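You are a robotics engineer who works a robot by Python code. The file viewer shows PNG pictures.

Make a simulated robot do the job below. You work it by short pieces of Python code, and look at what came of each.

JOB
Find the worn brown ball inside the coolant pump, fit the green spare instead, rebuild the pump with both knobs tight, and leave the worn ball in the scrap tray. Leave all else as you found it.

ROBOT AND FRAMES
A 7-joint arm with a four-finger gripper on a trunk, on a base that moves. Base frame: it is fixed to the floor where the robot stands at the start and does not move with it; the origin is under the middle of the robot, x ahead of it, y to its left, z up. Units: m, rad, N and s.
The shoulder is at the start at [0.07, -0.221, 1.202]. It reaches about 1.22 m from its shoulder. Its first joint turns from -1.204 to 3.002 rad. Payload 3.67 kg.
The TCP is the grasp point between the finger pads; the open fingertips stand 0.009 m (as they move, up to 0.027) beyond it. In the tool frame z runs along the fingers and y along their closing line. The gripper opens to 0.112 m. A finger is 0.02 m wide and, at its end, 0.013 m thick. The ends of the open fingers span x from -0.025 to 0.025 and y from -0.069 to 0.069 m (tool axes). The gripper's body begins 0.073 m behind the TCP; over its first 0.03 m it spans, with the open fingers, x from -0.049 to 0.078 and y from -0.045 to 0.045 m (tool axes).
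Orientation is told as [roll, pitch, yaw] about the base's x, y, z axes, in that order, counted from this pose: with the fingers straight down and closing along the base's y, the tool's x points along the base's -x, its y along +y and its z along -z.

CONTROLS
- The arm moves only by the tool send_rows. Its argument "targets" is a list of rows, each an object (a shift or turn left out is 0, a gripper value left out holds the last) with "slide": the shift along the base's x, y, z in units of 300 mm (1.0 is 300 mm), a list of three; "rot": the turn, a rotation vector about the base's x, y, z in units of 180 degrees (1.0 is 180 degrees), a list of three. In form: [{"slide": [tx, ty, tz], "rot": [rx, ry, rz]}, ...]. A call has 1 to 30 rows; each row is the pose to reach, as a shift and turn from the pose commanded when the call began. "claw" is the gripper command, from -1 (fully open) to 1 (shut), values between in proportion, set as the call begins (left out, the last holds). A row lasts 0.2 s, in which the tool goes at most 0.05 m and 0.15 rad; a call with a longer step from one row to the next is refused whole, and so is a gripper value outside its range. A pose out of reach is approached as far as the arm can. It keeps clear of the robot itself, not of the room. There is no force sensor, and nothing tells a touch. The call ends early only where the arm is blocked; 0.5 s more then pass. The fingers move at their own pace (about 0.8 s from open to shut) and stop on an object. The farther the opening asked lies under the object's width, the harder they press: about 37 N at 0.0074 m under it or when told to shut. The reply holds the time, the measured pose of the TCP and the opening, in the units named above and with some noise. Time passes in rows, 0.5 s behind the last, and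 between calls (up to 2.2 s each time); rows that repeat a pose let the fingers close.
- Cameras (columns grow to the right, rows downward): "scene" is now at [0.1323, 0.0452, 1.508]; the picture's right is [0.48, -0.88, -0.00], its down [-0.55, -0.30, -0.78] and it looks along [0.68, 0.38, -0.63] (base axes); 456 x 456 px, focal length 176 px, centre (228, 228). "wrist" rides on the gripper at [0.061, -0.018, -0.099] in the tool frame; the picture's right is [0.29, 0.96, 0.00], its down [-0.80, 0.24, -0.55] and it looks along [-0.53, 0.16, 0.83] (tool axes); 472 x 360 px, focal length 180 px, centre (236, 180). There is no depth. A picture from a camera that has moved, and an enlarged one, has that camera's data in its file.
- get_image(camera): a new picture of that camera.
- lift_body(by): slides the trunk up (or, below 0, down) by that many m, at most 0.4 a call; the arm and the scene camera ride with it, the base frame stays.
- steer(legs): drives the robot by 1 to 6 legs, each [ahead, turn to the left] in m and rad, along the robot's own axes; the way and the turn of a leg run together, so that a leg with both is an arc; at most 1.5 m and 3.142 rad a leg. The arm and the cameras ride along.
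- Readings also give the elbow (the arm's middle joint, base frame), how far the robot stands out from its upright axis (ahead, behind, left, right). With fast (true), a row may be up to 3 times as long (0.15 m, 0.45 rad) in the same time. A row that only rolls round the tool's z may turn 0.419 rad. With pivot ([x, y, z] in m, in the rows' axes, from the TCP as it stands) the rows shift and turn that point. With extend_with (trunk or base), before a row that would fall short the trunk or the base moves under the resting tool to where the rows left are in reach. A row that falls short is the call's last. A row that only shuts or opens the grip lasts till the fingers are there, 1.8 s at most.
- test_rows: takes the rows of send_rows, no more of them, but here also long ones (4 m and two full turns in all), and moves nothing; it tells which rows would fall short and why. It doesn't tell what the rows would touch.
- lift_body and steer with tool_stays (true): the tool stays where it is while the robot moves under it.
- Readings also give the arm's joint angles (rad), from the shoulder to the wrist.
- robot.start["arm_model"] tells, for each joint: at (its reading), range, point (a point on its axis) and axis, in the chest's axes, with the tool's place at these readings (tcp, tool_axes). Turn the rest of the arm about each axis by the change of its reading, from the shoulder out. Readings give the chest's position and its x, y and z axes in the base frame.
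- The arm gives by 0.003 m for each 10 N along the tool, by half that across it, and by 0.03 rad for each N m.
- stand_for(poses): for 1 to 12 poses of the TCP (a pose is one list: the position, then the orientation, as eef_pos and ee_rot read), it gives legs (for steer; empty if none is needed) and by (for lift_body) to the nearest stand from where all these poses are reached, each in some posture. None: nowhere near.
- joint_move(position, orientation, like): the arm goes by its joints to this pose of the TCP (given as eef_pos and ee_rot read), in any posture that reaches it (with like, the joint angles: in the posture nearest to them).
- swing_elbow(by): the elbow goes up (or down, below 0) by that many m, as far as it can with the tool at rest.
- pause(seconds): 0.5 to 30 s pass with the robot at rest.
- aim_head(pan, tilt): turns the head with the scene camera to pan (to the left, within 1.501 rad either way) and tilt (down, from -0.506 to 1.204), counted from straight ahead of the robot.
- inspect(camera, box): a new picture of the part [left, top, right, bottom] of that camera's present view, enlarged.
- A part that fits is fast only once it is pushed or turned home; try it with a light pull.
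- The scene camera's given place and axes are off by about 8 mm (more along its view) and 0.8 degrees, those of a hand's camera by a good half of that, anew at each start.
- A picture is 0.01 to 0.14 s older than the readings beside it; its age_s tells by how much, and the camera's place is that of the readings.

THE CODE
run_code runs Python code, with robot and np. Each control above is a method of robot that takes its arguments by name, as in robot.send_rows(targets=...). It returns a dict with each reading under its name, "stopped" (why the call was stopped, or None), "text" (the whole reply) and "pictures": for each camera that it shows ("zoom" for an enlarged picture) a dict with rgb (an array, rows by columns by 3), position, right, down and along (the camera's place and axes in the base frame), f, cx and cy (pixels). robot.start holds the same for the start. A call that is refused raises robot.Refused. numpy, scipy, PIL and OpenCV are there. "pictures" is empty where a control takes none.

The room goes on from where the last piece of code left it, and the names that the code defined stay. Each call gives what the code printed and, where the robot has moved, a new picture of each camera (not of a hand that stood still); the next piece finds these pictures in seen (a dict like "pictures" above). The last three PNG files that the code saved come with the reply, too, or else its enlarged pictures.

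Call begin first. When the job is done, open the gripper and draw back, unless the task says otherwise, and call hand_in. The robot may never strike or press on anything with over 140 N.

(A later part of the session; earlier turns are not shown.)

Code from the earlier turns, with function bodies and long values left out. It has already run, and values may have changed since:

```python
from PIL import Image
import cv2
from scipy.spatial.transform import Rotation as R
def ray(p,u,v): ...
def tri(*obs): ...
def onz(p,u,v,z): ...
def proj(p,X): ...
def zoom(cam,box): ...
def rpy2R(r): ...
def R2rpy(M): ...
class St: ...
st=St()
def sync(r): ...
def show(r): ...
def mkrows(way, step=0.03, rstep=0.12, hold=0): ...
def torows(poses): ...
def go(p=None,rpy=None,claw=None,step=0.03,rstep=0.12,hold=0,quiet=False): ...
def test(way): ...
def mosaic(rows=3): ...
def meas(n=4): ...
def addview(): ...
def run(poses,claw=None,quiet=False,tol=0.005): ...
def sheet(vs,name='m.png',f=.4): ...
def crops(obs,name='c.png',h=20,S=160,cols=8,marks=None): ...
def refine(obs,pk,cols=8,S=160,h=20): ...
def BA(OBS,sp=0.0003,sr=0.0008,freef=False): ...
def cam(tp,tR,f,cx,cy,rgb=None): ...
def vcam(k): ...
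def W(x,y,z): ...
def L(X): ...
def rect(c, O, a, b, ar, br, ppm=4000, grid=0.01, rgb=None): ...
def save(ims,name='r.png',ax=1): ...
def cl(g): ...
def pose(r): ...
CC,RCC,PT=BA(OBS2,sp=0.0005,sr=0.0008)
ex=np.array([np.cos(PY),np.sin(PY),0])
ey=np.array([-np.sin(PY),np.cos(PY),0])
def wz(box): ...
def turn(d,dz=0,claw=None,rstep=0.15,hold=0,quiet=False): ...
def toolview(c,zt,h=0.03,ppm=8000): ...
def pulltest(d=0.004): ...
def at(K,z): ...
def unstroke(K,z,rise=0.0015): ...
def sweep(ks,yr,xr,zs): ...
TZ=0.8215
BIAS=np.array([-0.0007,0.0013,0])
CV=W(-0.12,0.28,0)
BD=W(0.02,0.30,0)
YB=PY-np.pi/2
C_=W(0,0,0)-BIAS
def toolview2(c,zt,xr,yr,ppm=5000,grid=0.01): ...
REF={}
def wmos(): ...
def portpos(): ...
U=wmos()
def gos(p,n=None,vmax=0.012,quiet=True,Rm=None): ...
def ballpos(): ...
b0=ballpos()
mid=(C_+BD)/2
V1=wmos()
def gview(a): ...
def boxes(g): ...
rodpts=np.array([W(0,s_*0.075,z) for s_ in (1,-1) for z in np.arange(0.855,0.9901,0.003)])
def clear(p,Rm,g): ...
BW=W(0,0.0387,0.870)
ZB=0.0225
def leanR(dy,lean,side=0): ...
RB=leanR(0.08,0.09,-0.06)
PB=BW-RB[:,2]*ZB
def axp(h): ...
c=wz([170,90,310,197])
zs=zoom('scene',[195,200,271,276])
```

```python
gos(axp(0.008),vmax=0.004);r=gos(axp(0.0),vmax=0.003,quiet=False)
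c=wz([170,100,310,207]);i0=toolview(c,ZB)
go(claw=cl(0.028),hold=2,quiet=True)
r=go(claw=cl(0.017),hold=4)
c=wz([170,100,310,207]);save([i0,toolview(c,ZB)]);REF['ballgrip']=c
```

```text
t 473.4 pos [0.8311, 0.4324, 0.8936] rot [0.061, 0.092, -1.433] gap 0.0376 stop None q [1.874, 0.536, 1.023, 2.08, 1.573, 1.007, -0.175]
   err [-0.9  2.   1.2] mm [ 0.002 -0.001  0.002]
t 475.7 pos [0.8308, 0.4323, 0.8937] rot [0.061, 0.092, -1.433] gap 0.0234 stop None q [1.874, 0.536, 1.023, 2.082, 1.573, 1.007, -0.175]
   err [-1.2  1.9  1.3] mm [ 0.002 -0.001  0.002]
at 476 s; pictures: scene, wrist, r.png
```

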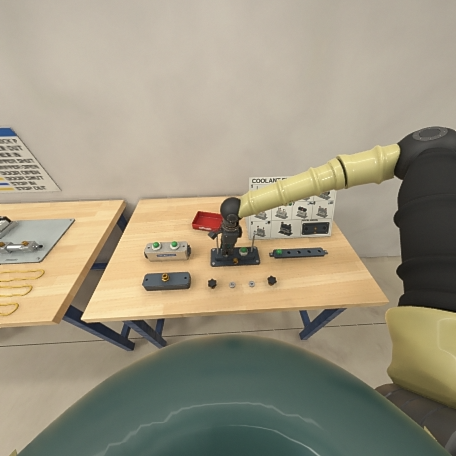

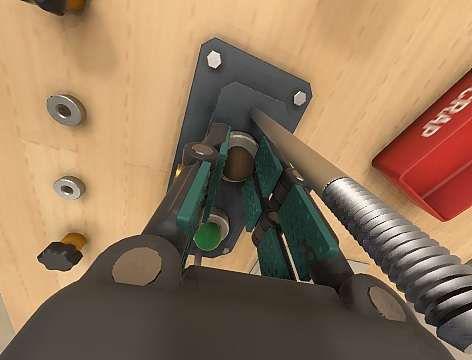

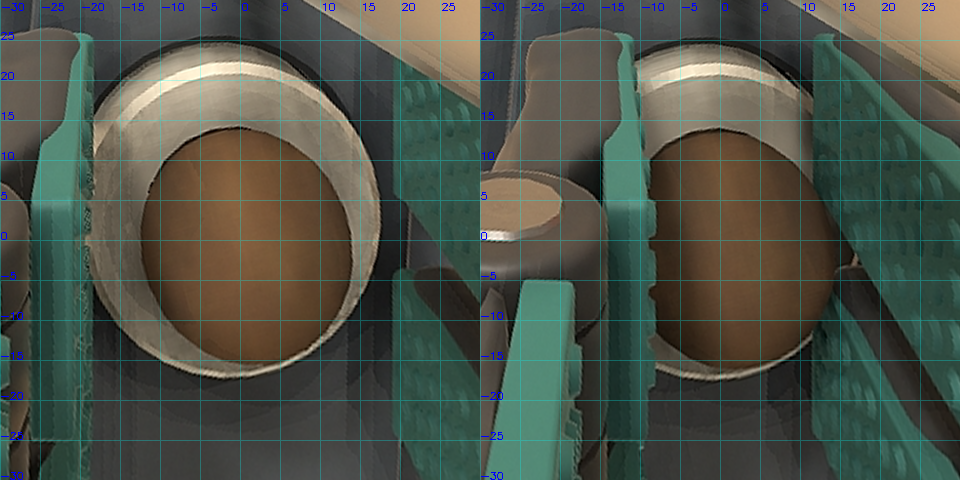

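```python
r=gos(axp(0.02),vmax=0.003,quiet=False)
c=wz([170,100,310,207]);i0=toolview(c,ZB)
r=gos(axp(0.16),vmax=0.01,quiet=False)
c=wz([170,100,310,207]);save([i0,toolview(c,ZB)])
X,e=tri((vcam(0),449*2.5,350*2.5),(vcam(5),541*2.5,148*2.5));print(L(X),e)
X,e=tri((vcam(0),413*2.5,387*2.5),(vcam(5),613*2.5,193*2.5));print(L(X),e)
save([rect(vcam(k),W(0,0,0.856),ey,ex,(0.24,0.0),(0.11,0.33),ppm=2000,grid=0.02) for k in (0,5,6)],'r2.png')
```

```text
t 478.2 pos [0.8295, 0.4311, 0.9135] rot [0.061, 0.092, -1.433] gap 0.0234 stop None q [1.901, 0.546, 1.037, 2.093, 1.604, 1.023, -0.188]
   err [-1.6  2.7  1.2] mm [ 0.002 -0.001  0.002]
t 483.0 pos [0.8232, 0.4165, 1.051] rot [0.061, 0.092, -1.433] gap 0.0234 stop None q [2.063, 0.62, 1.15, 2.121, 1.824, 1.166, -0.278]
   err [-1.2  1.6 -0.4] mm [ 0.002 -0.001  0.002]
[0.1954 0.2112 0.8487] [0.0018 0.0018]
[0.2996 0.1847 0.8503] [0.0001 0.0001]
at 483 s; pictures: scene, wrist, r.png, r2.png
```

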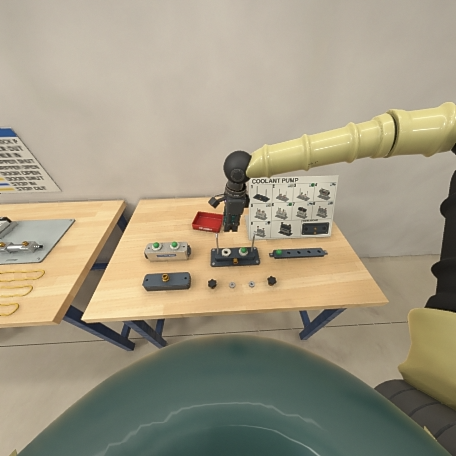

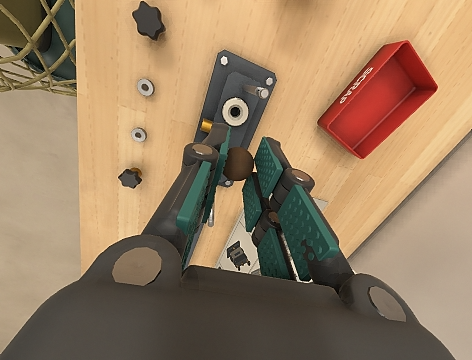

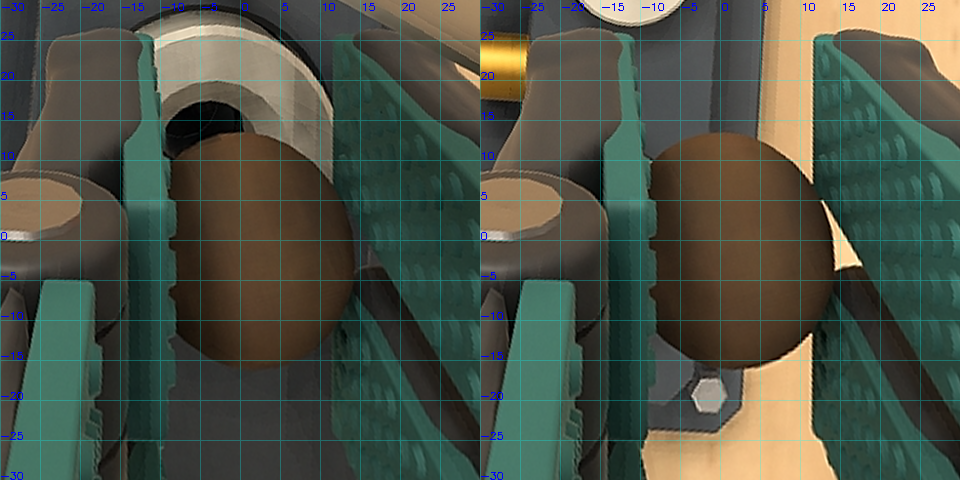

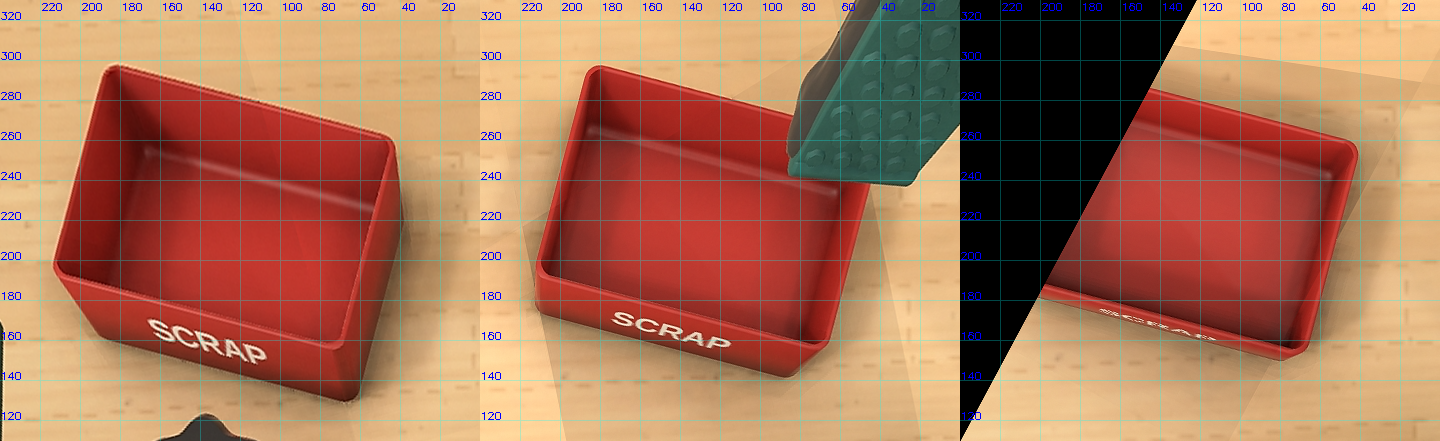

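```python
TR=W(0.227,0.129,0)-BIAS;RT=rpy2R([0,0,YB-0.2])
print(robot.test_rows(targets=torows([(at(TR,1.05),RT),(at(TR,0.86),RT)]))['text'])
gos(at(TR,1.05),vmax=0.015,Rm=RT);r=gos(at(TR,0.89),vmax=0.012,quiet=False)
c=wz([110,40,370,238]);Image.fromarray(c['rgb']).save('w.png')
```

```text
every row is in reach
t 493.3 pos [1.0544, 0.5357, 0.8894] rot [0.001, 0.008, -1.721] gap 0.0234 stop None q [1.756, 0.194, 1.077, 1.335, 1.876, 1.171, -0.342]
   err [-0.6  0.9 -0.6] mm [ 0.008 -0.002 -0.003]
at 493 s; pictures: scene, wrist, w.png
```

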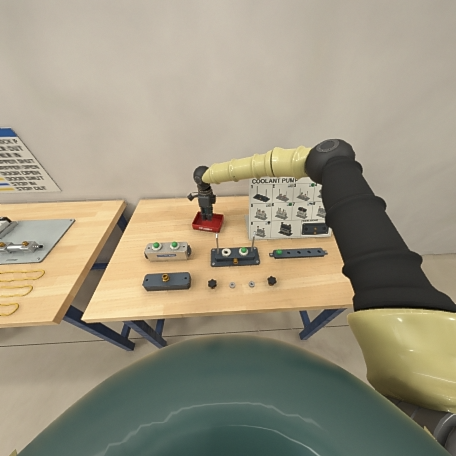

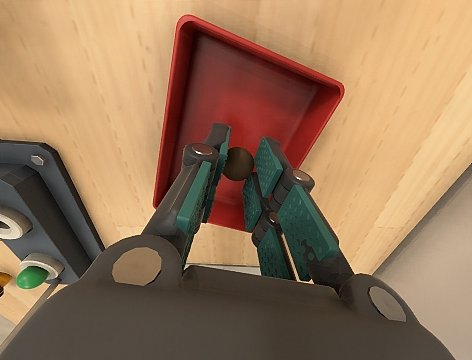

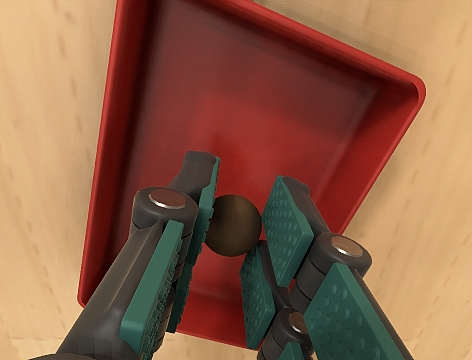

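```python
for z in (0.865,0.8605,0.859): r=gos(at(TR,z),vmax=0.004,quiet=False)
go(claw=cl(0.028),hold=3,quiet=True);go(claw=cl(0.038),hold=2,quiet=True)
gos(at(TR,0.92),vmax=0.01)
c=wz([110,40,370,238]);Image.fromarray(c['rgb']).save('w.png')
gos(at(TR,1.08),vmax=0.03)
SB=PT['ball'].copy();print(L(SB))
RS=rpy2R([0,0,YB])
SBc=SB-BIAS+np.array([0.0004,-0.0006,0])
go(W(0,0.0,1.08),RS,quiet=True)
go(at(SBc,1.08),quiet=True)
print({k:float(v) for k,v in clear(at(SB,0.866),RS,0.038).items()})
r=gos(at(SBc,0.89),vmax=0.02,quiet=False)
c=wz([170,90,310,197]);save([toolview(c,0.89-SB[2])])
```

```text
t 495.5 pos [1.0539, 0.5362, 0.8655] rot [0.001, 0.008, -1.719] gap 0.0234 stop None q [1.728, 0.185, 1.065, 1.323, 1.861, 1.148, -0.34]
   err [-1.1  1.4  0.5] mm [ 0.008 -0.002 -0.001]
t 496.4 pos [1.0539, 0.5369, 0.8598] rot [0.001, 0.008, -1.719] gap 0.0234 stop None q [1.723, 0.183, 1.063, 1.319, 1.857, 1.145, -0.34]
   err [-1.1  2.1 -0.7] mm [ 0.008 -0.002 -0.001]
t 497.1 pos [1.0539, 0.5359, 0.8587] rot [0.001, 0.008, -1.721] gap 0.0234 stop None q [1.723, 0.185, 1.061, 1.323, 1.857, 1.143, -0.339]
   err [-1.1  1.1 -0.3] mm [ 0.008 -0.002 -0.003]
[-2.000e-04 -2.046e-01  8.443e-01]
{'body': 95.6, 'box': 154.6, 'cam': 35.6, 'brk': 70.6, 'f1': 99.3, 'f2': 99.4}
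t 512.2 pos [0.8463, 0.1891, 0.8898] rot [-0.002, 0.006, -1.517] gap 0.0375 stop None q [1.936, 0.96, 0.916, 2.114, 1.576, 1.162, -0.496]
   err [ 0.1  0.1 -0.2] mm [0.006 0.002 0.001]
at 512 s; pictures: scene, wrist, w.png, r.png
```

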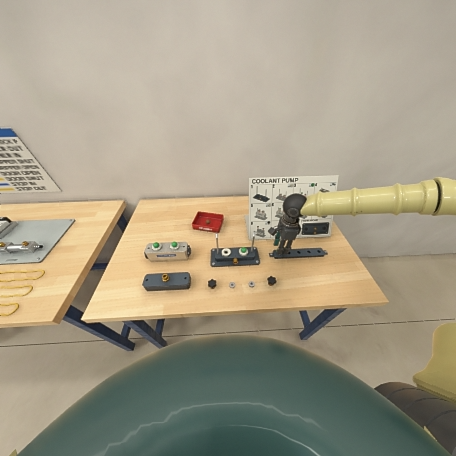

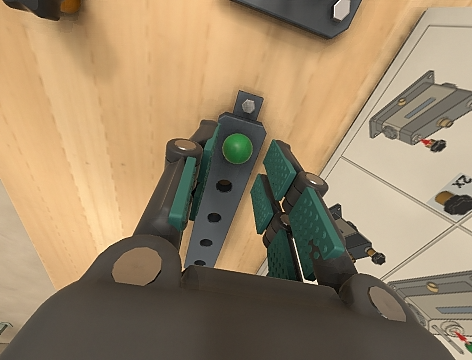

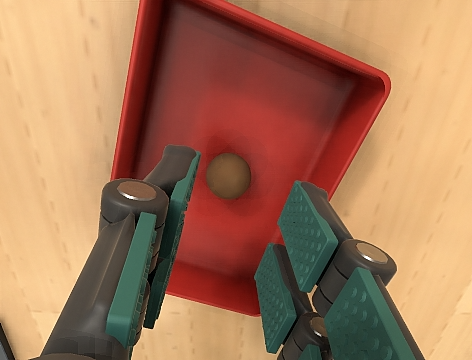

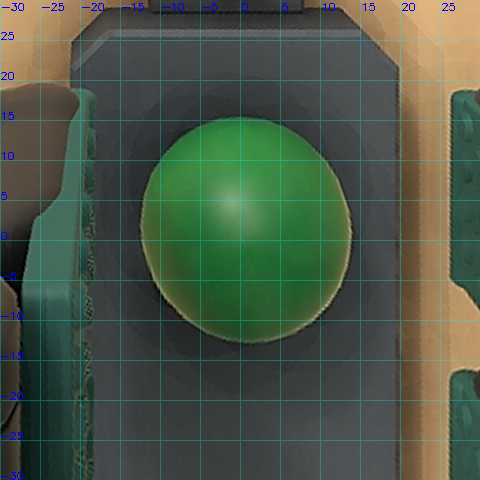

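```python
SBc=SBc+ey*0.0015
r=gos(at(SBc,0.8666),vmax=0.005,quiet=False)
c=wz([170,100,310,207]);i0=toolview(c,ZB)
go(claw=cl(0.028),hold=2,quiet=True)
r=go(claw=cl(0.017),hold=4)
r=gos(at(SBc,0.89),vmax=0.004,quiet=False)
c=wz([170,100,310,207]);save([i0,toolview(c,ZB),toolview(REF['ballgrip'],ZB)])
```

```text
t 514.4 pos [0.8452, 0.19, 0.8666] rot [-0.002, 0.006, -1.517] gap 0.0375 stop None q [1.904, 0.948, 0.901, 2.103, 1.545, 1.129, -0.483]
   err [-1.  -0.5  0. ] mm [0.006 0.002 0.001]
t 516.8 pos [0.8452, 0.1902, 0.8667] rot [0.0, 0.007, -1.519] gap 0.024 stop None q [1.904, 0.948, 0.901, 2.103, 1.546, 1.127, -0.483]
   err [-1.  -0.3  0.1] mm [ 0.007  0.    -0.001]
t 519.0 pos [0.8452, 0.1914, 0.8899] rot [0.0, 0.006, -1.519] gap 0.024 stop None q [1.939, 0.956, 0.909, 2.114, 1.578, 1.155, -0.492]
   err [-1.   0.9 -0.1] mm [ 0.006  0.    -0.001]
at 519 s; pictures: scene, wrist, r.png
```

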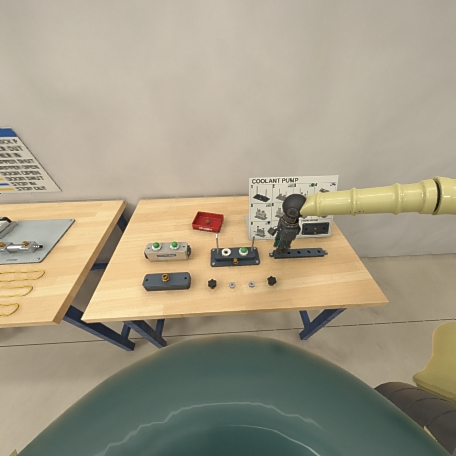

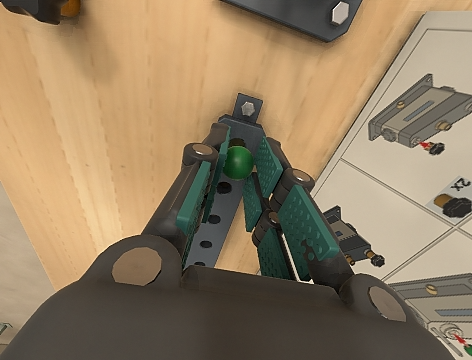

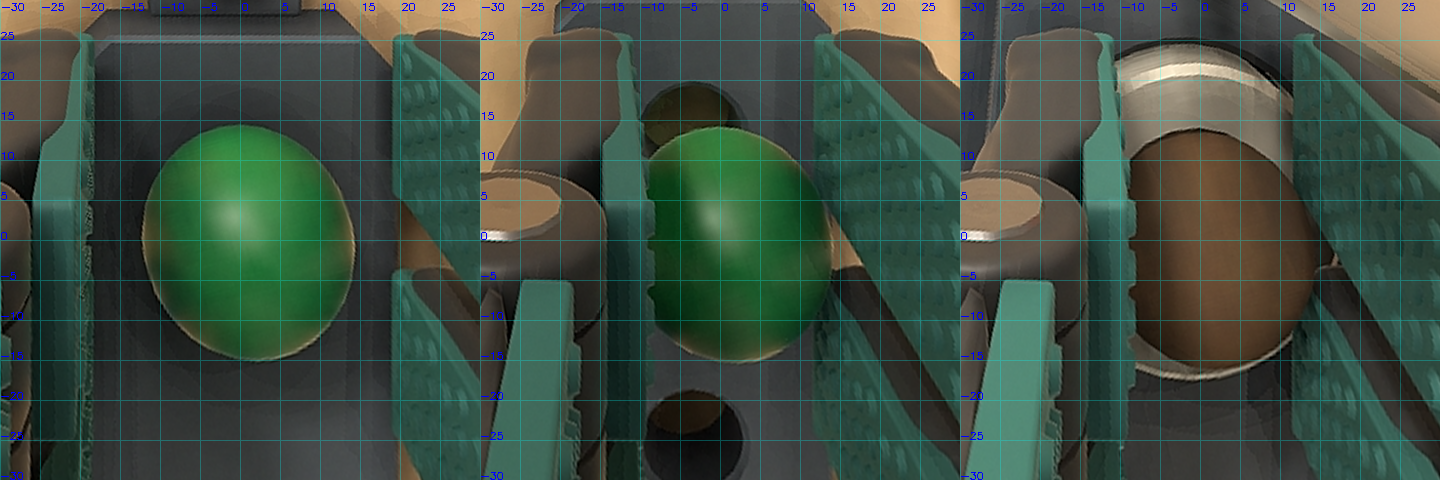

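```python
gos(at(SBc,1.06),vmax=0.012)
gos(axp(0.165),vmax=0.015,Rm=RB)
gos(axp(0.06),vmax=0.012);r=gos(axp(0.012),vmax=0.005,quiet=False)
c=wz([170,100,310,207]);i0=toolview(c,ZB)
r=gos(axp(0.001),vmax=0.003,quiet=False)
c=wz([170,100,310,207]);save([i0,toolview(c,ZB),toolview(REF['ballgrip'],ZB)])
```

```text
t 536.1 pos [0.8312, 0.4306, 0.9041] rot [0.064, 0.096, -1.431] gap 0.024 stop None q [1.883, 0.545, 1.035, 2.087, 1.581, 1.016, -0.182]
   err [-0.3  1.4 -0.2] mm [ 0.007 -0.003  0.004]
t 537.5 pos [0.8306, 0.4323, 0.8938] rot [0.064, 0.096, -1.431] gap 0.024 stop None q [1.871, 0.538, 1.026, 2.082, 1.566, 1.004, -0.175]
   err [-1.4  2.   0.4] mm [ 0.007 -0.003  0.004]
at 538 s; pictures: scene, wrist, r.png
```

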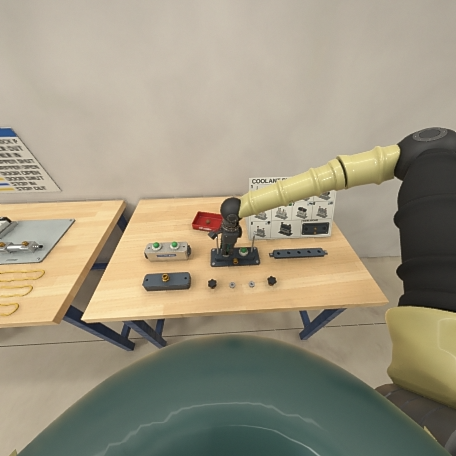

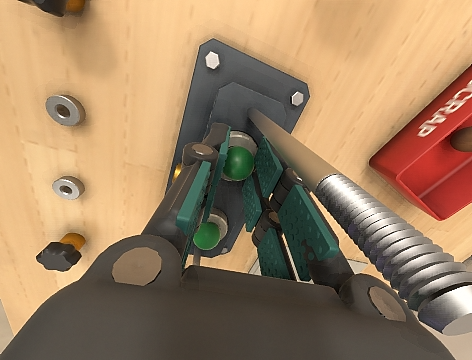

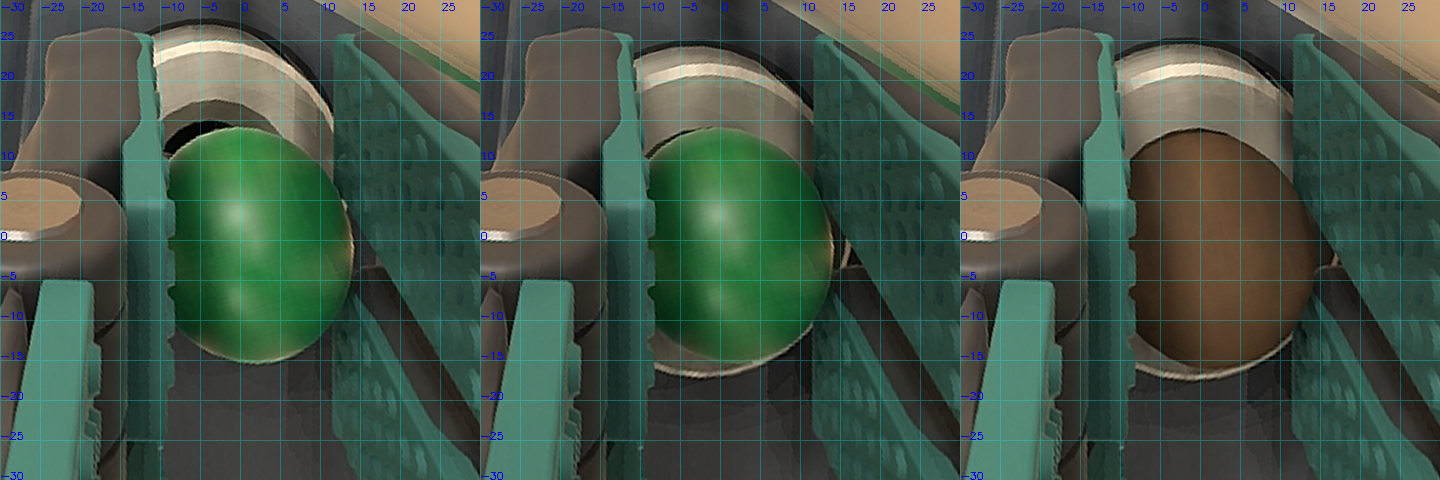

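```python
gos(axp(0.0)-RB[:,1]*0.0006)
go(claw=cl(0.028),hold=3,quiet=True);go(claw=cl(0.038),hold=2,quiet=True)
gos(axp(0.03),vmax=0.005);gos(axp(0.165),vmax=0.015)
go(at(C_,1.06),[0,0,YB],claw=cl(0.085),hold=3)
V3=wmos()
save([rect(k,W(0,0,0.870),ey,ex,(0.11,-0.11),(-0.045,0.045),ppm=4500) for k in (V1,V3)],'r.png',0)
zs=zoom('scene',[185,205,261,281]);Image.fromarray(zs['rgb']).save('s.png')
```

```text
t 547.2 pos [0.8357, 0.3966, 1.059] rot [-0.001, 0.005, -1.517] gap 0.0845 stop None q [2.087, 0.602, 1.124, 2.066, 1.894, 1.26, -0.262]
   err [ 0.5  2.7 -1. ] mm [0.005 0.001 0.001]
at 547 s; pictures: scene, wrist, r.png, s.png
```

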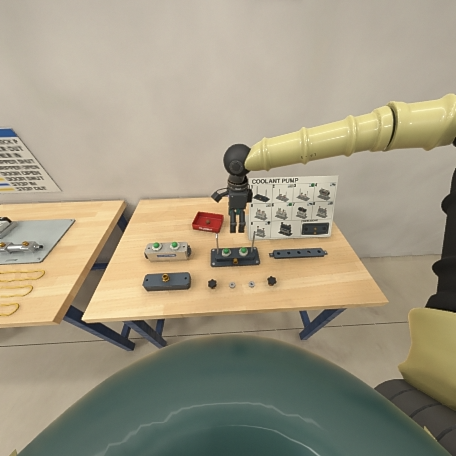

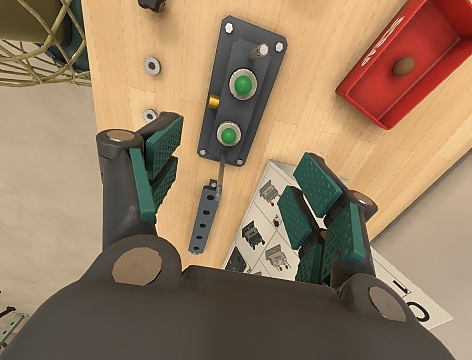

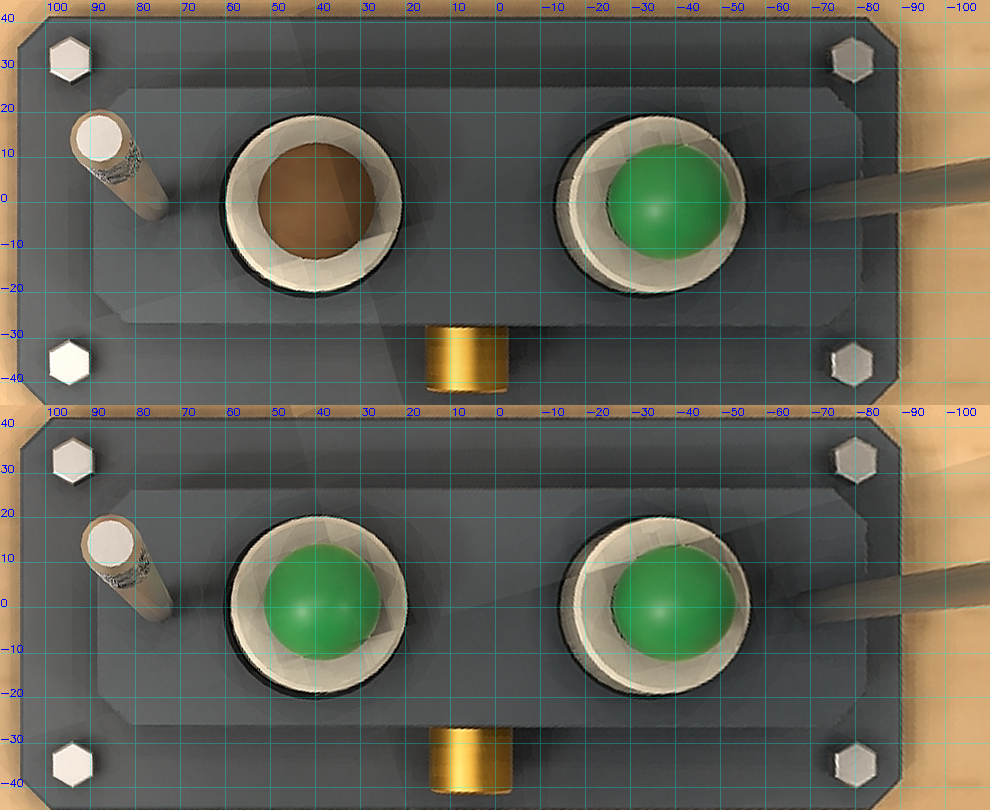

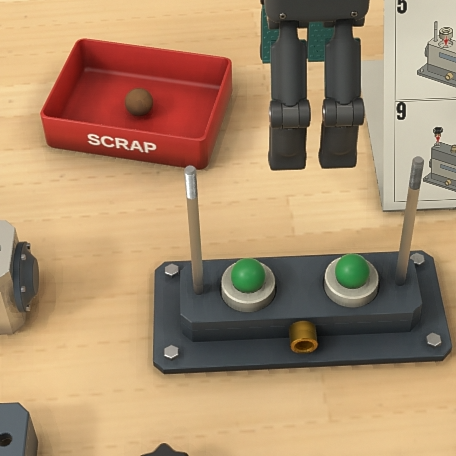

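```python
go(at(BD,1.06),quiet=True);gos(at(BD,0.93),vmax=0.02)
r=gos(at(BD,0.8905),vmax=0.006,quiet=False)
r=go(claw=1,hold=5)
r=gos(at(BD,0.91),vmax=0.003,quiet=False)
c=wz([100,0,420,244])
def blend(a,b):
    ga=cv2.cvtColor(a,cv2.COLOR_RGB2GRAY);gb=cv2.cvtColor(b,cv2.COLOR_RGB2GRAY)
    return np.dstack([ga,gb,gb])
def tv(c,zt=-0.002): return toolview2(c,zt,(-0.06,0.095),(-0.04,0.04),ppm=6000)
save([tv(REF['body1']),tv(c),blend(tv(REF['body1']),tv(c))])
print(ballpos(),b0)
```

```text
t 555.1 pos [0.8373, 0.6977, 0.8921] rot [0.001, 0.004, -1.517] gap 0.0845 stop None q [1.826, -0.017, 1.103, 1.632, 1.827, 1.094, -0.054]
   err [-1.2  1.8  1.6] mm [ 0.004 -0.001  0.001]
t 556.6 pos [0.8367, 0.6972, 0.8924] rot [-0.002, 0.005, -1.517] gap 0.0561 stop None q [1.826, -0.016, 1.105, 1.632, 1.831, 1.096, -0.058]
   err [-1.8  1.3  1.9] mm [0.005 0.002 0.001]
t 559.9 pos [0.8376, 0.6969, 0.9104] rot [-0.001, 0.004, -1.517] gap 0.0561 stop None q [1.847, -0.007, 1.121, 1.639, 1.845, 1.114, -0.059]
   err [-0.9  1.   0.4] mm [0.004 0.001 0.001]
[262.31 129.78  49.24] [263.39 129.63  50.33]
at 560 s; pictures: scene, wrist, r.png
```

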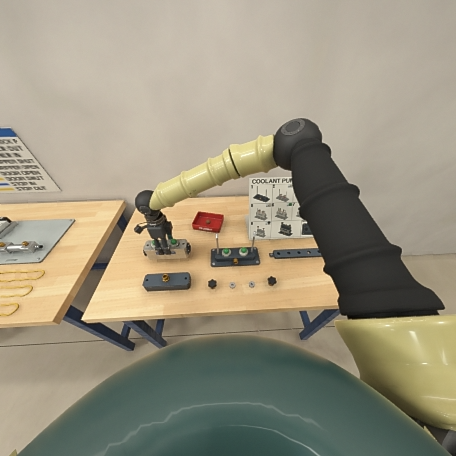

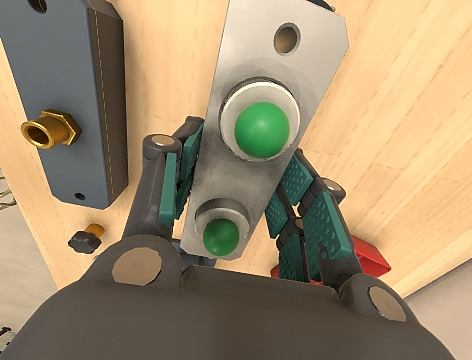

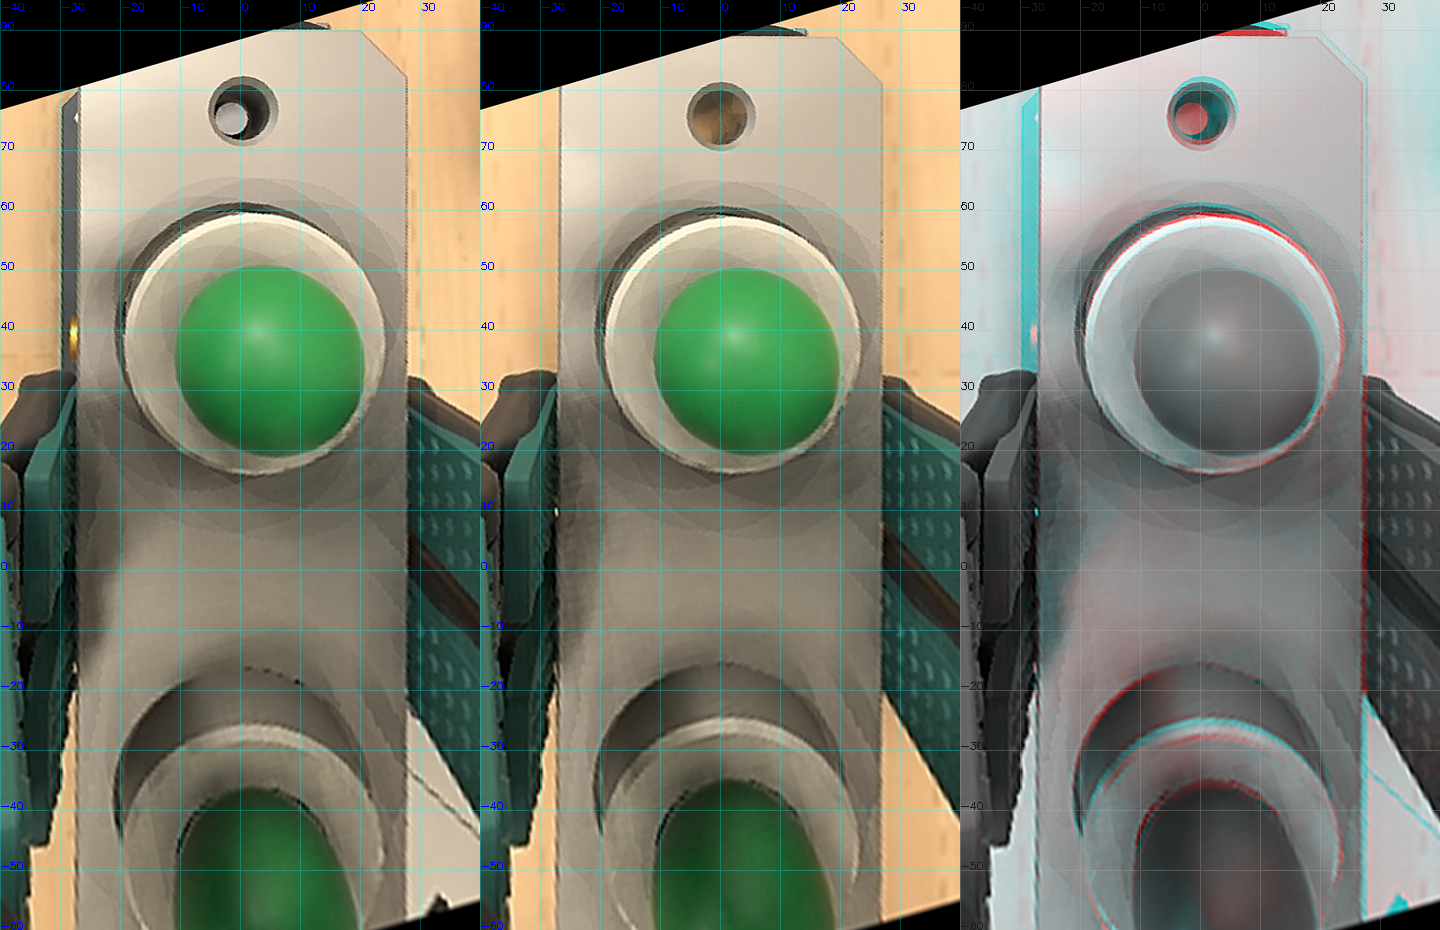

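```python
b0=ballpos()
CB=C_+ey*0.0006
for p in (at(BD,1.0),at(BD,1.09),at(mid,1.09),at(CB,1.09)):
    r=gos(p,vmax=0.008);b=ballpos()
    if abs(b[2]-b0[2])>1: print('slip',b);raise RuntimeError
r=gos(at(CB,1.068),vmax=0.004,quiet=False)
cur=wmos()
def relshift(a,b,regs=(((0.06,-0.10),(-0.19,-0.09),TZ+0.004),((0.12,0.03),(0.13,0.26),0.84))):
    # world shift of b against a, both rectified with their commanded poses
    out=[];ims=[]
    for yr,xr,z in regs:
        g=[cv2.cvtColor(rect(cam(k['cp'],k['cR'],k['f'],k['cx'],k['cy'],k['rgb']),W(0,0,z),ey,ex,yr,xr,ppm=3000,grid=0),cv2.COLOR_RGB2GRAY).astype('f4') for k in (a,b)]
        (dx,dy),q=cv2.phaseCorrelate(g[0].copy(),g[1].copy(),cv2.createHanningWindow(g[0].shape[::-1],cv2.CV_32F))
        out.append((round(dy/3,2),round(dx/3,2),round(q,2)))
    return out  # extra tool offset (x',y') in mm of b
print('body2->body3',relshift(REF['body2'],REF['body3']))
print('body2->now',relshift(REF['body2'],cur));print('body3->now',relshift(REF['body3'],cur))
zs=zoom('scene',[198,195,274,271]);Image.fromarray(zs['rgb']).save('s.png')
```

```text
slip [261.4  127.01  46.93]
Traceback (most recent call last):
  File "code63", line 6, in <module>
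    if abs(b[2]-b0[2])>1: print('slip',b);raise RuntimeError
                                          ^^^^^^^^^^^^^^^^^^
RuntimeError
at 564 s; pictures: scene, wrist, 771_zoom.png, 773_zoom.png
```

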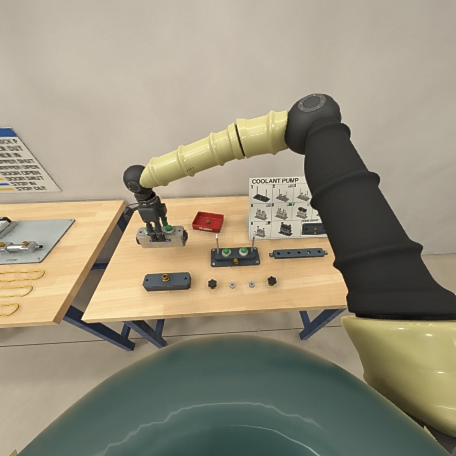

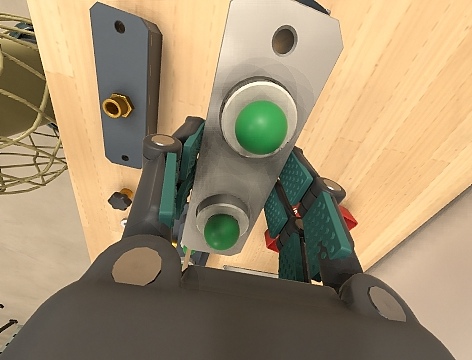

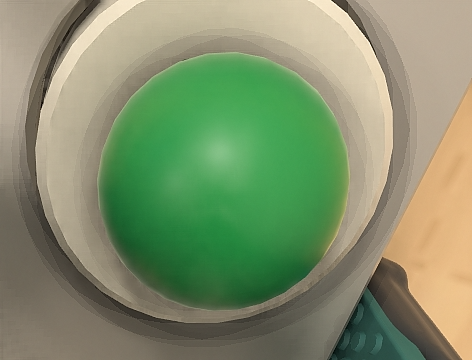

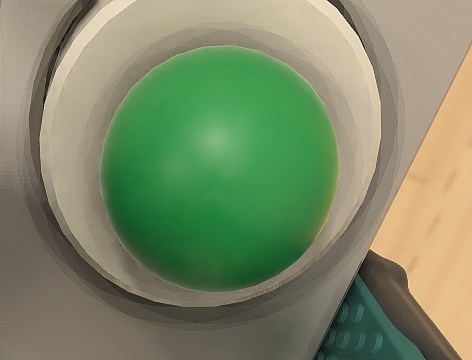

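```python
print(st.last['finger_gap'],ballpos())
r=robot.pause(seconds=2);print(r['finger_gap'],ballpos())
c=wz([100,0,420,244])
save([tv(REF['body1']),tv(c,0.0038),blend(tv(REF['body1']),tv(c,0.0038))])
zs=zoom('scene',[125,185,201,261]);Image.fromarray(zs['rgb']).save('s.png')
```

```text
0.0561 [261.4  127.01  46.94]
0.0561 [261.4  127.02  46.98]
at 566 s; pictures: scene, wrist, r.png, s.png
```

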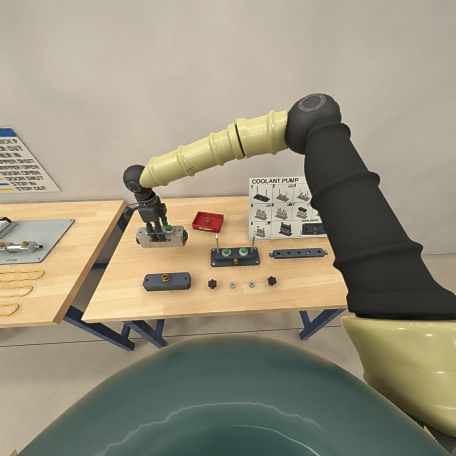

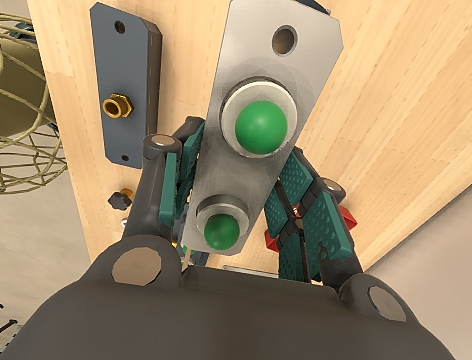

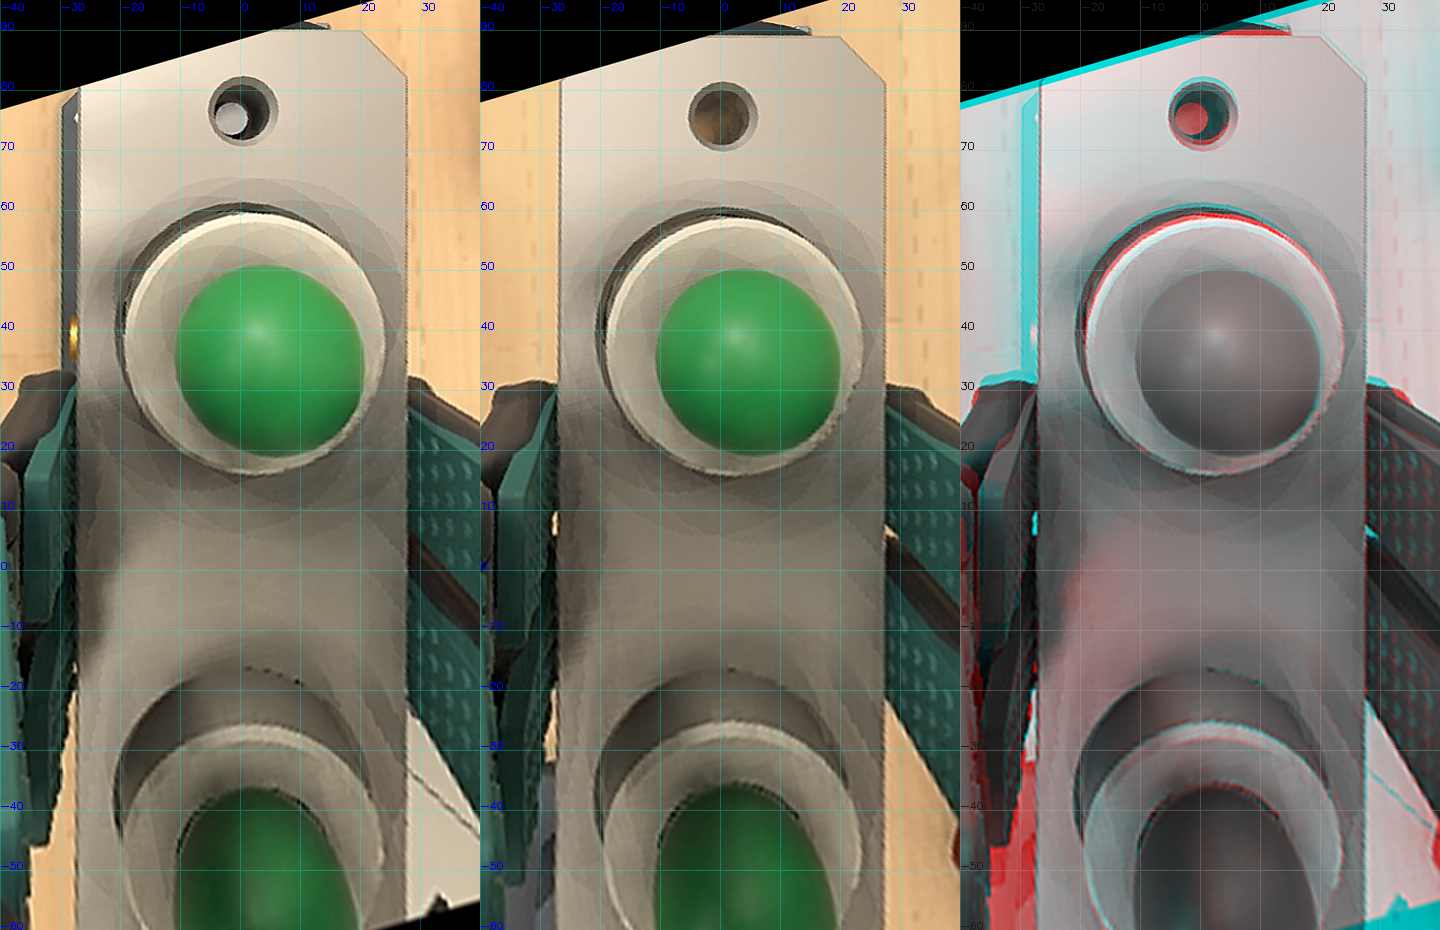

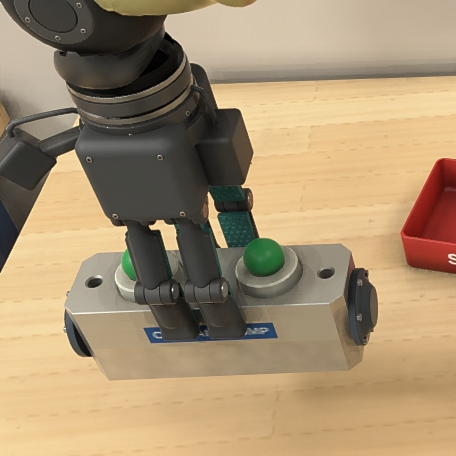

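```python
b0=ballpos()
def carry(ps,vmax=0.008,f=ballpos):
    for p in ps:
        r=gos(p,vmax=vmax);b=f()
        if abs(b[2]-b0[2])>0.8: print('slip',b,b0,st.p);raise RuntimeError
    show(r);return r
carry((at(BD,1.097),at(mid,1.097),at(CB,1.097)))
carry([at(CB,1.072)],0.004)
cur=wmos()
def relshift(a,b,regs=(((0.06,-0.10),(-0.19,-0.09),TZ+0.004),((0.10,0.03),(0.13,0.24),0.84))):
    out=[]
    for yr,xr,z in regs:
        g=[cv2.cvtColor(rect(cam(k['cp'],k['cR'],k['f'],k['cx'],k['cy'],k['rgb']),W(0,0,z),ey,ex,yr,xr,ppm=3000,grid=0),cv2.COLOR_RGB2GRAY).astype('f4') for k in (a,b)]
        (dx,dy),q=cv2.phaseCorrelate(g[0].copy(),g[1].copy(),cv2.createHanningWindow(g[0].shape[::-1],cv2.CV_32F))
        out.append((round(dy/3,2),round(dx/3,2),round(q,2)))
    return out  # extra tool offset (x',y') in mm of b
print('body2->body3',relshift(REF['body2'],REF['body3']))
print('body2->now',relshift(REF['body2'],cur));print('body3->now',relshift(REF['body3'],cur))
zs=zoom('scene',[198,195,274,271]);Image.fromarray(zs['rgb']).save('s.png')
```

```text
t 582.6 pos [0.8337, 0.395, 1.0972] rot [-0.002, 0.005, -1.517] gap 0.0561 stop None q [2.112, 0.616, 1.175, 2.056, 1.939, 1.319, -0.276]
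t 584.9 pos [0.833, 0.3941, 1.0717] rot [-0.002, 0.005, -1.517] gap 0.0561 stop None q [2.087, 0.613, 1.152, 2.066, 1.902, 1.288, -0.264]
body2->body3 [(0.76, -0.41, 0.84), (0.97, -0.29, 0.42)]
body2->now [(-0.36, -0.88, 0.91), (0.83, -0.39, 0.4)]
body3->now [(-1.12, -0.47, 0.96), (-0.48, -0.0, 0.63)]
at 585 s; pictures: scene, wrist, s.png
```

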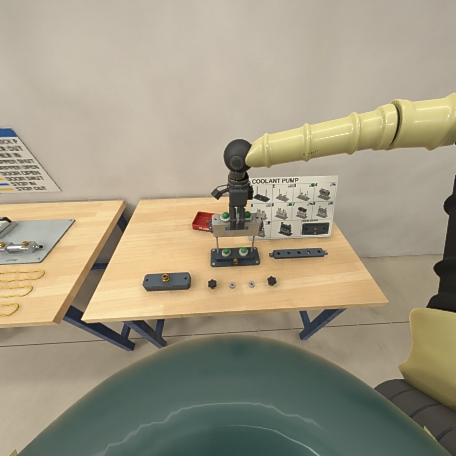

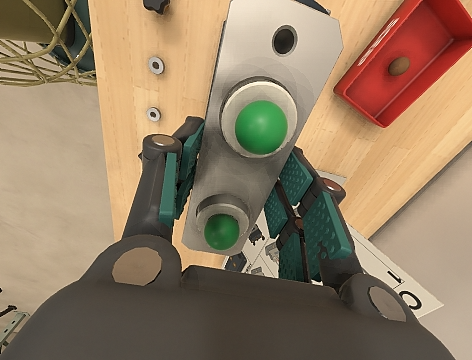

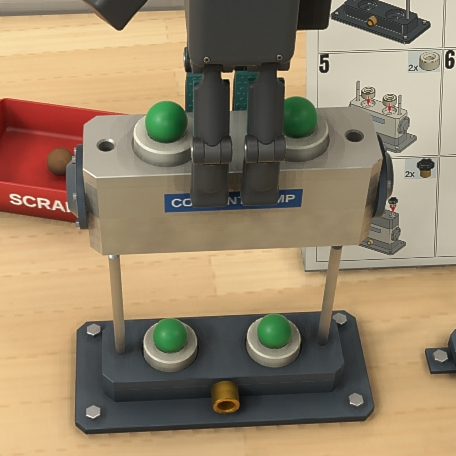

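```python
def feel(K,zs,lim=0.003,vmax=0.002):
    for z in zs:
        r=gos(at(K,z),vmax=vmax);e=np.array(r['eef_pos'])-st.p
        print(round(z,4),(e*1000).round(1),r['ee_rot'])
        if e[2]>lim: print('lag');return False
    return True
CB2=CB+ey*0.0004
ok=feel(CB2,[1.067,1.064,1.061,1.058,1.054,1.048])
print(ballpos(),b0)
zs=zoom('scene',[198,195,274,271]);Image.fromarray(zs['rgb']).save('s.png')
```

```text
1.067 [-1.2  0.8 -0.6] [-0.001, 0.005, -1.517]
1.064 [-0.8  1.2 -0.1] [-0.002, 0.005, -1.517]
1.061 [-0.1  1.  -0.6] [-0.001, 0.004, -1.517]
1.058 [-2.   0.2  0. ] [-0.002, 0.005, -1.517]
1.054 [-1.   1.3  0.5] [-0.002, 0.005, -1.517]
1.048 [-1.9  1.2  0.4] [-0.002, 0.005, -1.517]
[261.51 127.    46.85] [261.4  127.    46.92]
at 591 s; pictures: scene, wrist, s.png
```

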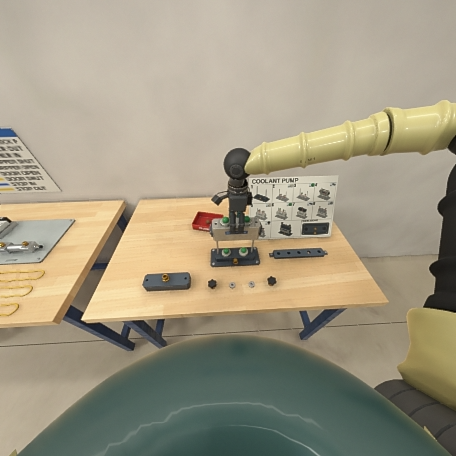

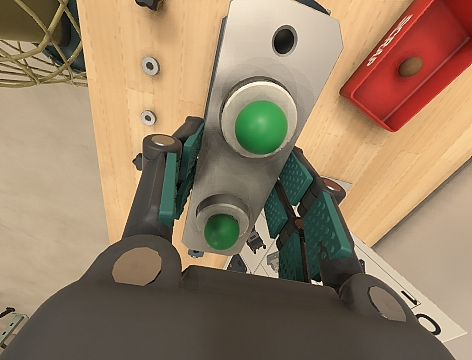

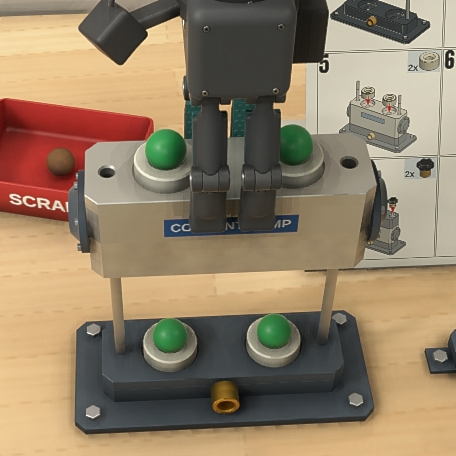

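```python
ok=feel(CB2,[1.036,1.022,1.008,0.994,0.98,0.968],vmax=0.005)
zs=zoom('scene',[198,205,274,281]);Image.fromarray(zs['rgb']).save('s0.png')
if ok: ok=feel(CB2,[0.958,0.95,0.943,0.939,0.936,0.933,0.930,0.927],vmax=0.003)
print(ballpos(),b0)
zs=zoom('scene',[198,205,274,281]);Image.fromarray(zs['rgb']).save('s.png')
```

```text
1.036 [ 0.1  0.1 -0.4] [-0.002, 0.005, -1.517]
1.022 [0.6 0.9 0.1] [-0.002, 0.004, -1.517]
1.008 [-2.8  1.4  0.2] [-0.001, 0.005, -1.517]
0.994 [-1.1  2.   1. ] [-0.002, 0.005, -1.517]
0.98 [-0.9  0.4  0.7] [-0.001, 0.005, -1.517]
0.968 [-1.6  0.6 -0.7] [-0.001, 0.005, -1.517]
0.958 [-1.5 -0.2 -0.1] [-0.001, 0.005, -1.517]
0.95 [-0.9  1.3 -0.6] [-0.002, 0.005, -1.517]
0.943 [-1.6  0.8 -0.7] [-0.001, 0.005, -1.517]
0.939 [-1.2  1.3 -0.1] [-0.002, 0.005, -1.517]
0.936 [-1.1  0.3 -0.8] [-0.002, 0.005, -1.517]
0.933 [-0.6  0.3  0. ] [-0.001, 0.004, -1.517]
0.93 [-0.4  2.1 -0.1] [-0.001, 0.005, -1.517]
0.927 [-0.6  1.8  2.7] [0.001, 0.005, -1.517]
[261.56 127.01  46.77] [261.4  127.    46.92]
at 607 s; pictures: scene, wrist, s0.png, s.png
```

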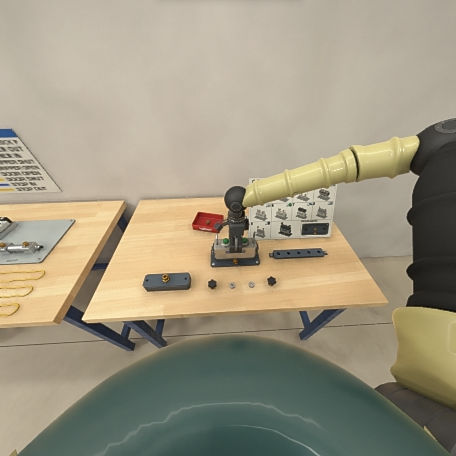

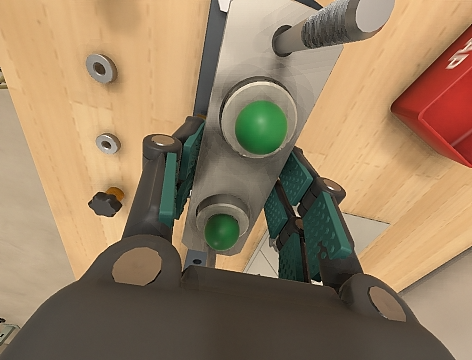

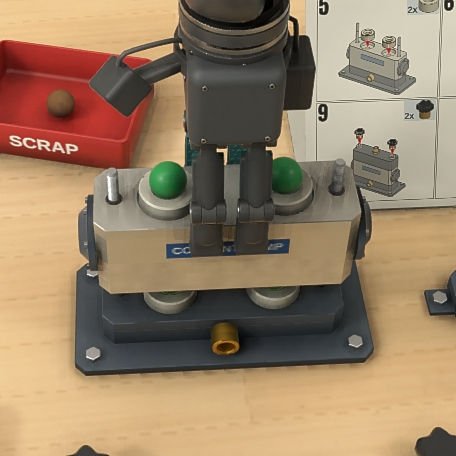

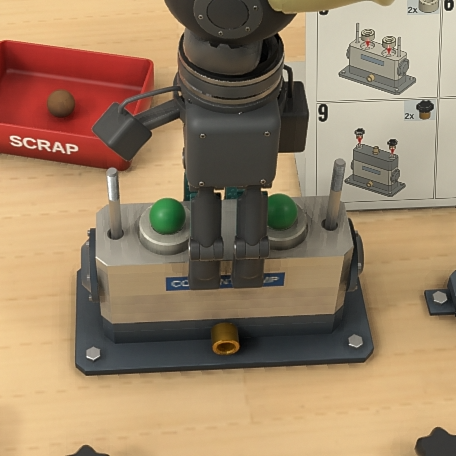

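```python
gos(at(CB2,0.929))
go(claw=cl(0.066),hold=3,quiet=True);go(claw=cl(0.085),hold=3,quiet=True)
gos(at(CB2,0.99),vmax=0.012);gos(at(C_,1.06),vmax=0.02)
U2=wmos()
save([rect(k,W(0,0,0.926),ey,ex,(0.11,-0.11),(-0.045,0.045),ppm=4000) for k in (U,U2)],'r0.png',0)
go(at(CV,1.06),quiet=True);gos(at(CV,0.90),vmax=0.02)
r=gos(at(CV,0.8535),vmax=0.006,quiet=False)
c=wz([100,0,420,244])
save([tv(REF['cover0'],-0.009),tv(c,-0.009),blend(tv(REF['cover0'],-0.009),tv(c,-0.009))])
```

```text
t 622.7 pos [0.7002, 0.6702, 0.854] rot [0.0, 0.005, -1.516] gap 0.0847 stop None q [1.852, -0.04, 1.058, 1.93, 1.677, 0.988, 0.283]
   err [0.4 1.8 0.5] mm [0.005 0.    0.002]
at 623 s; pictures: scene, wrist, r0.png, r.png
```

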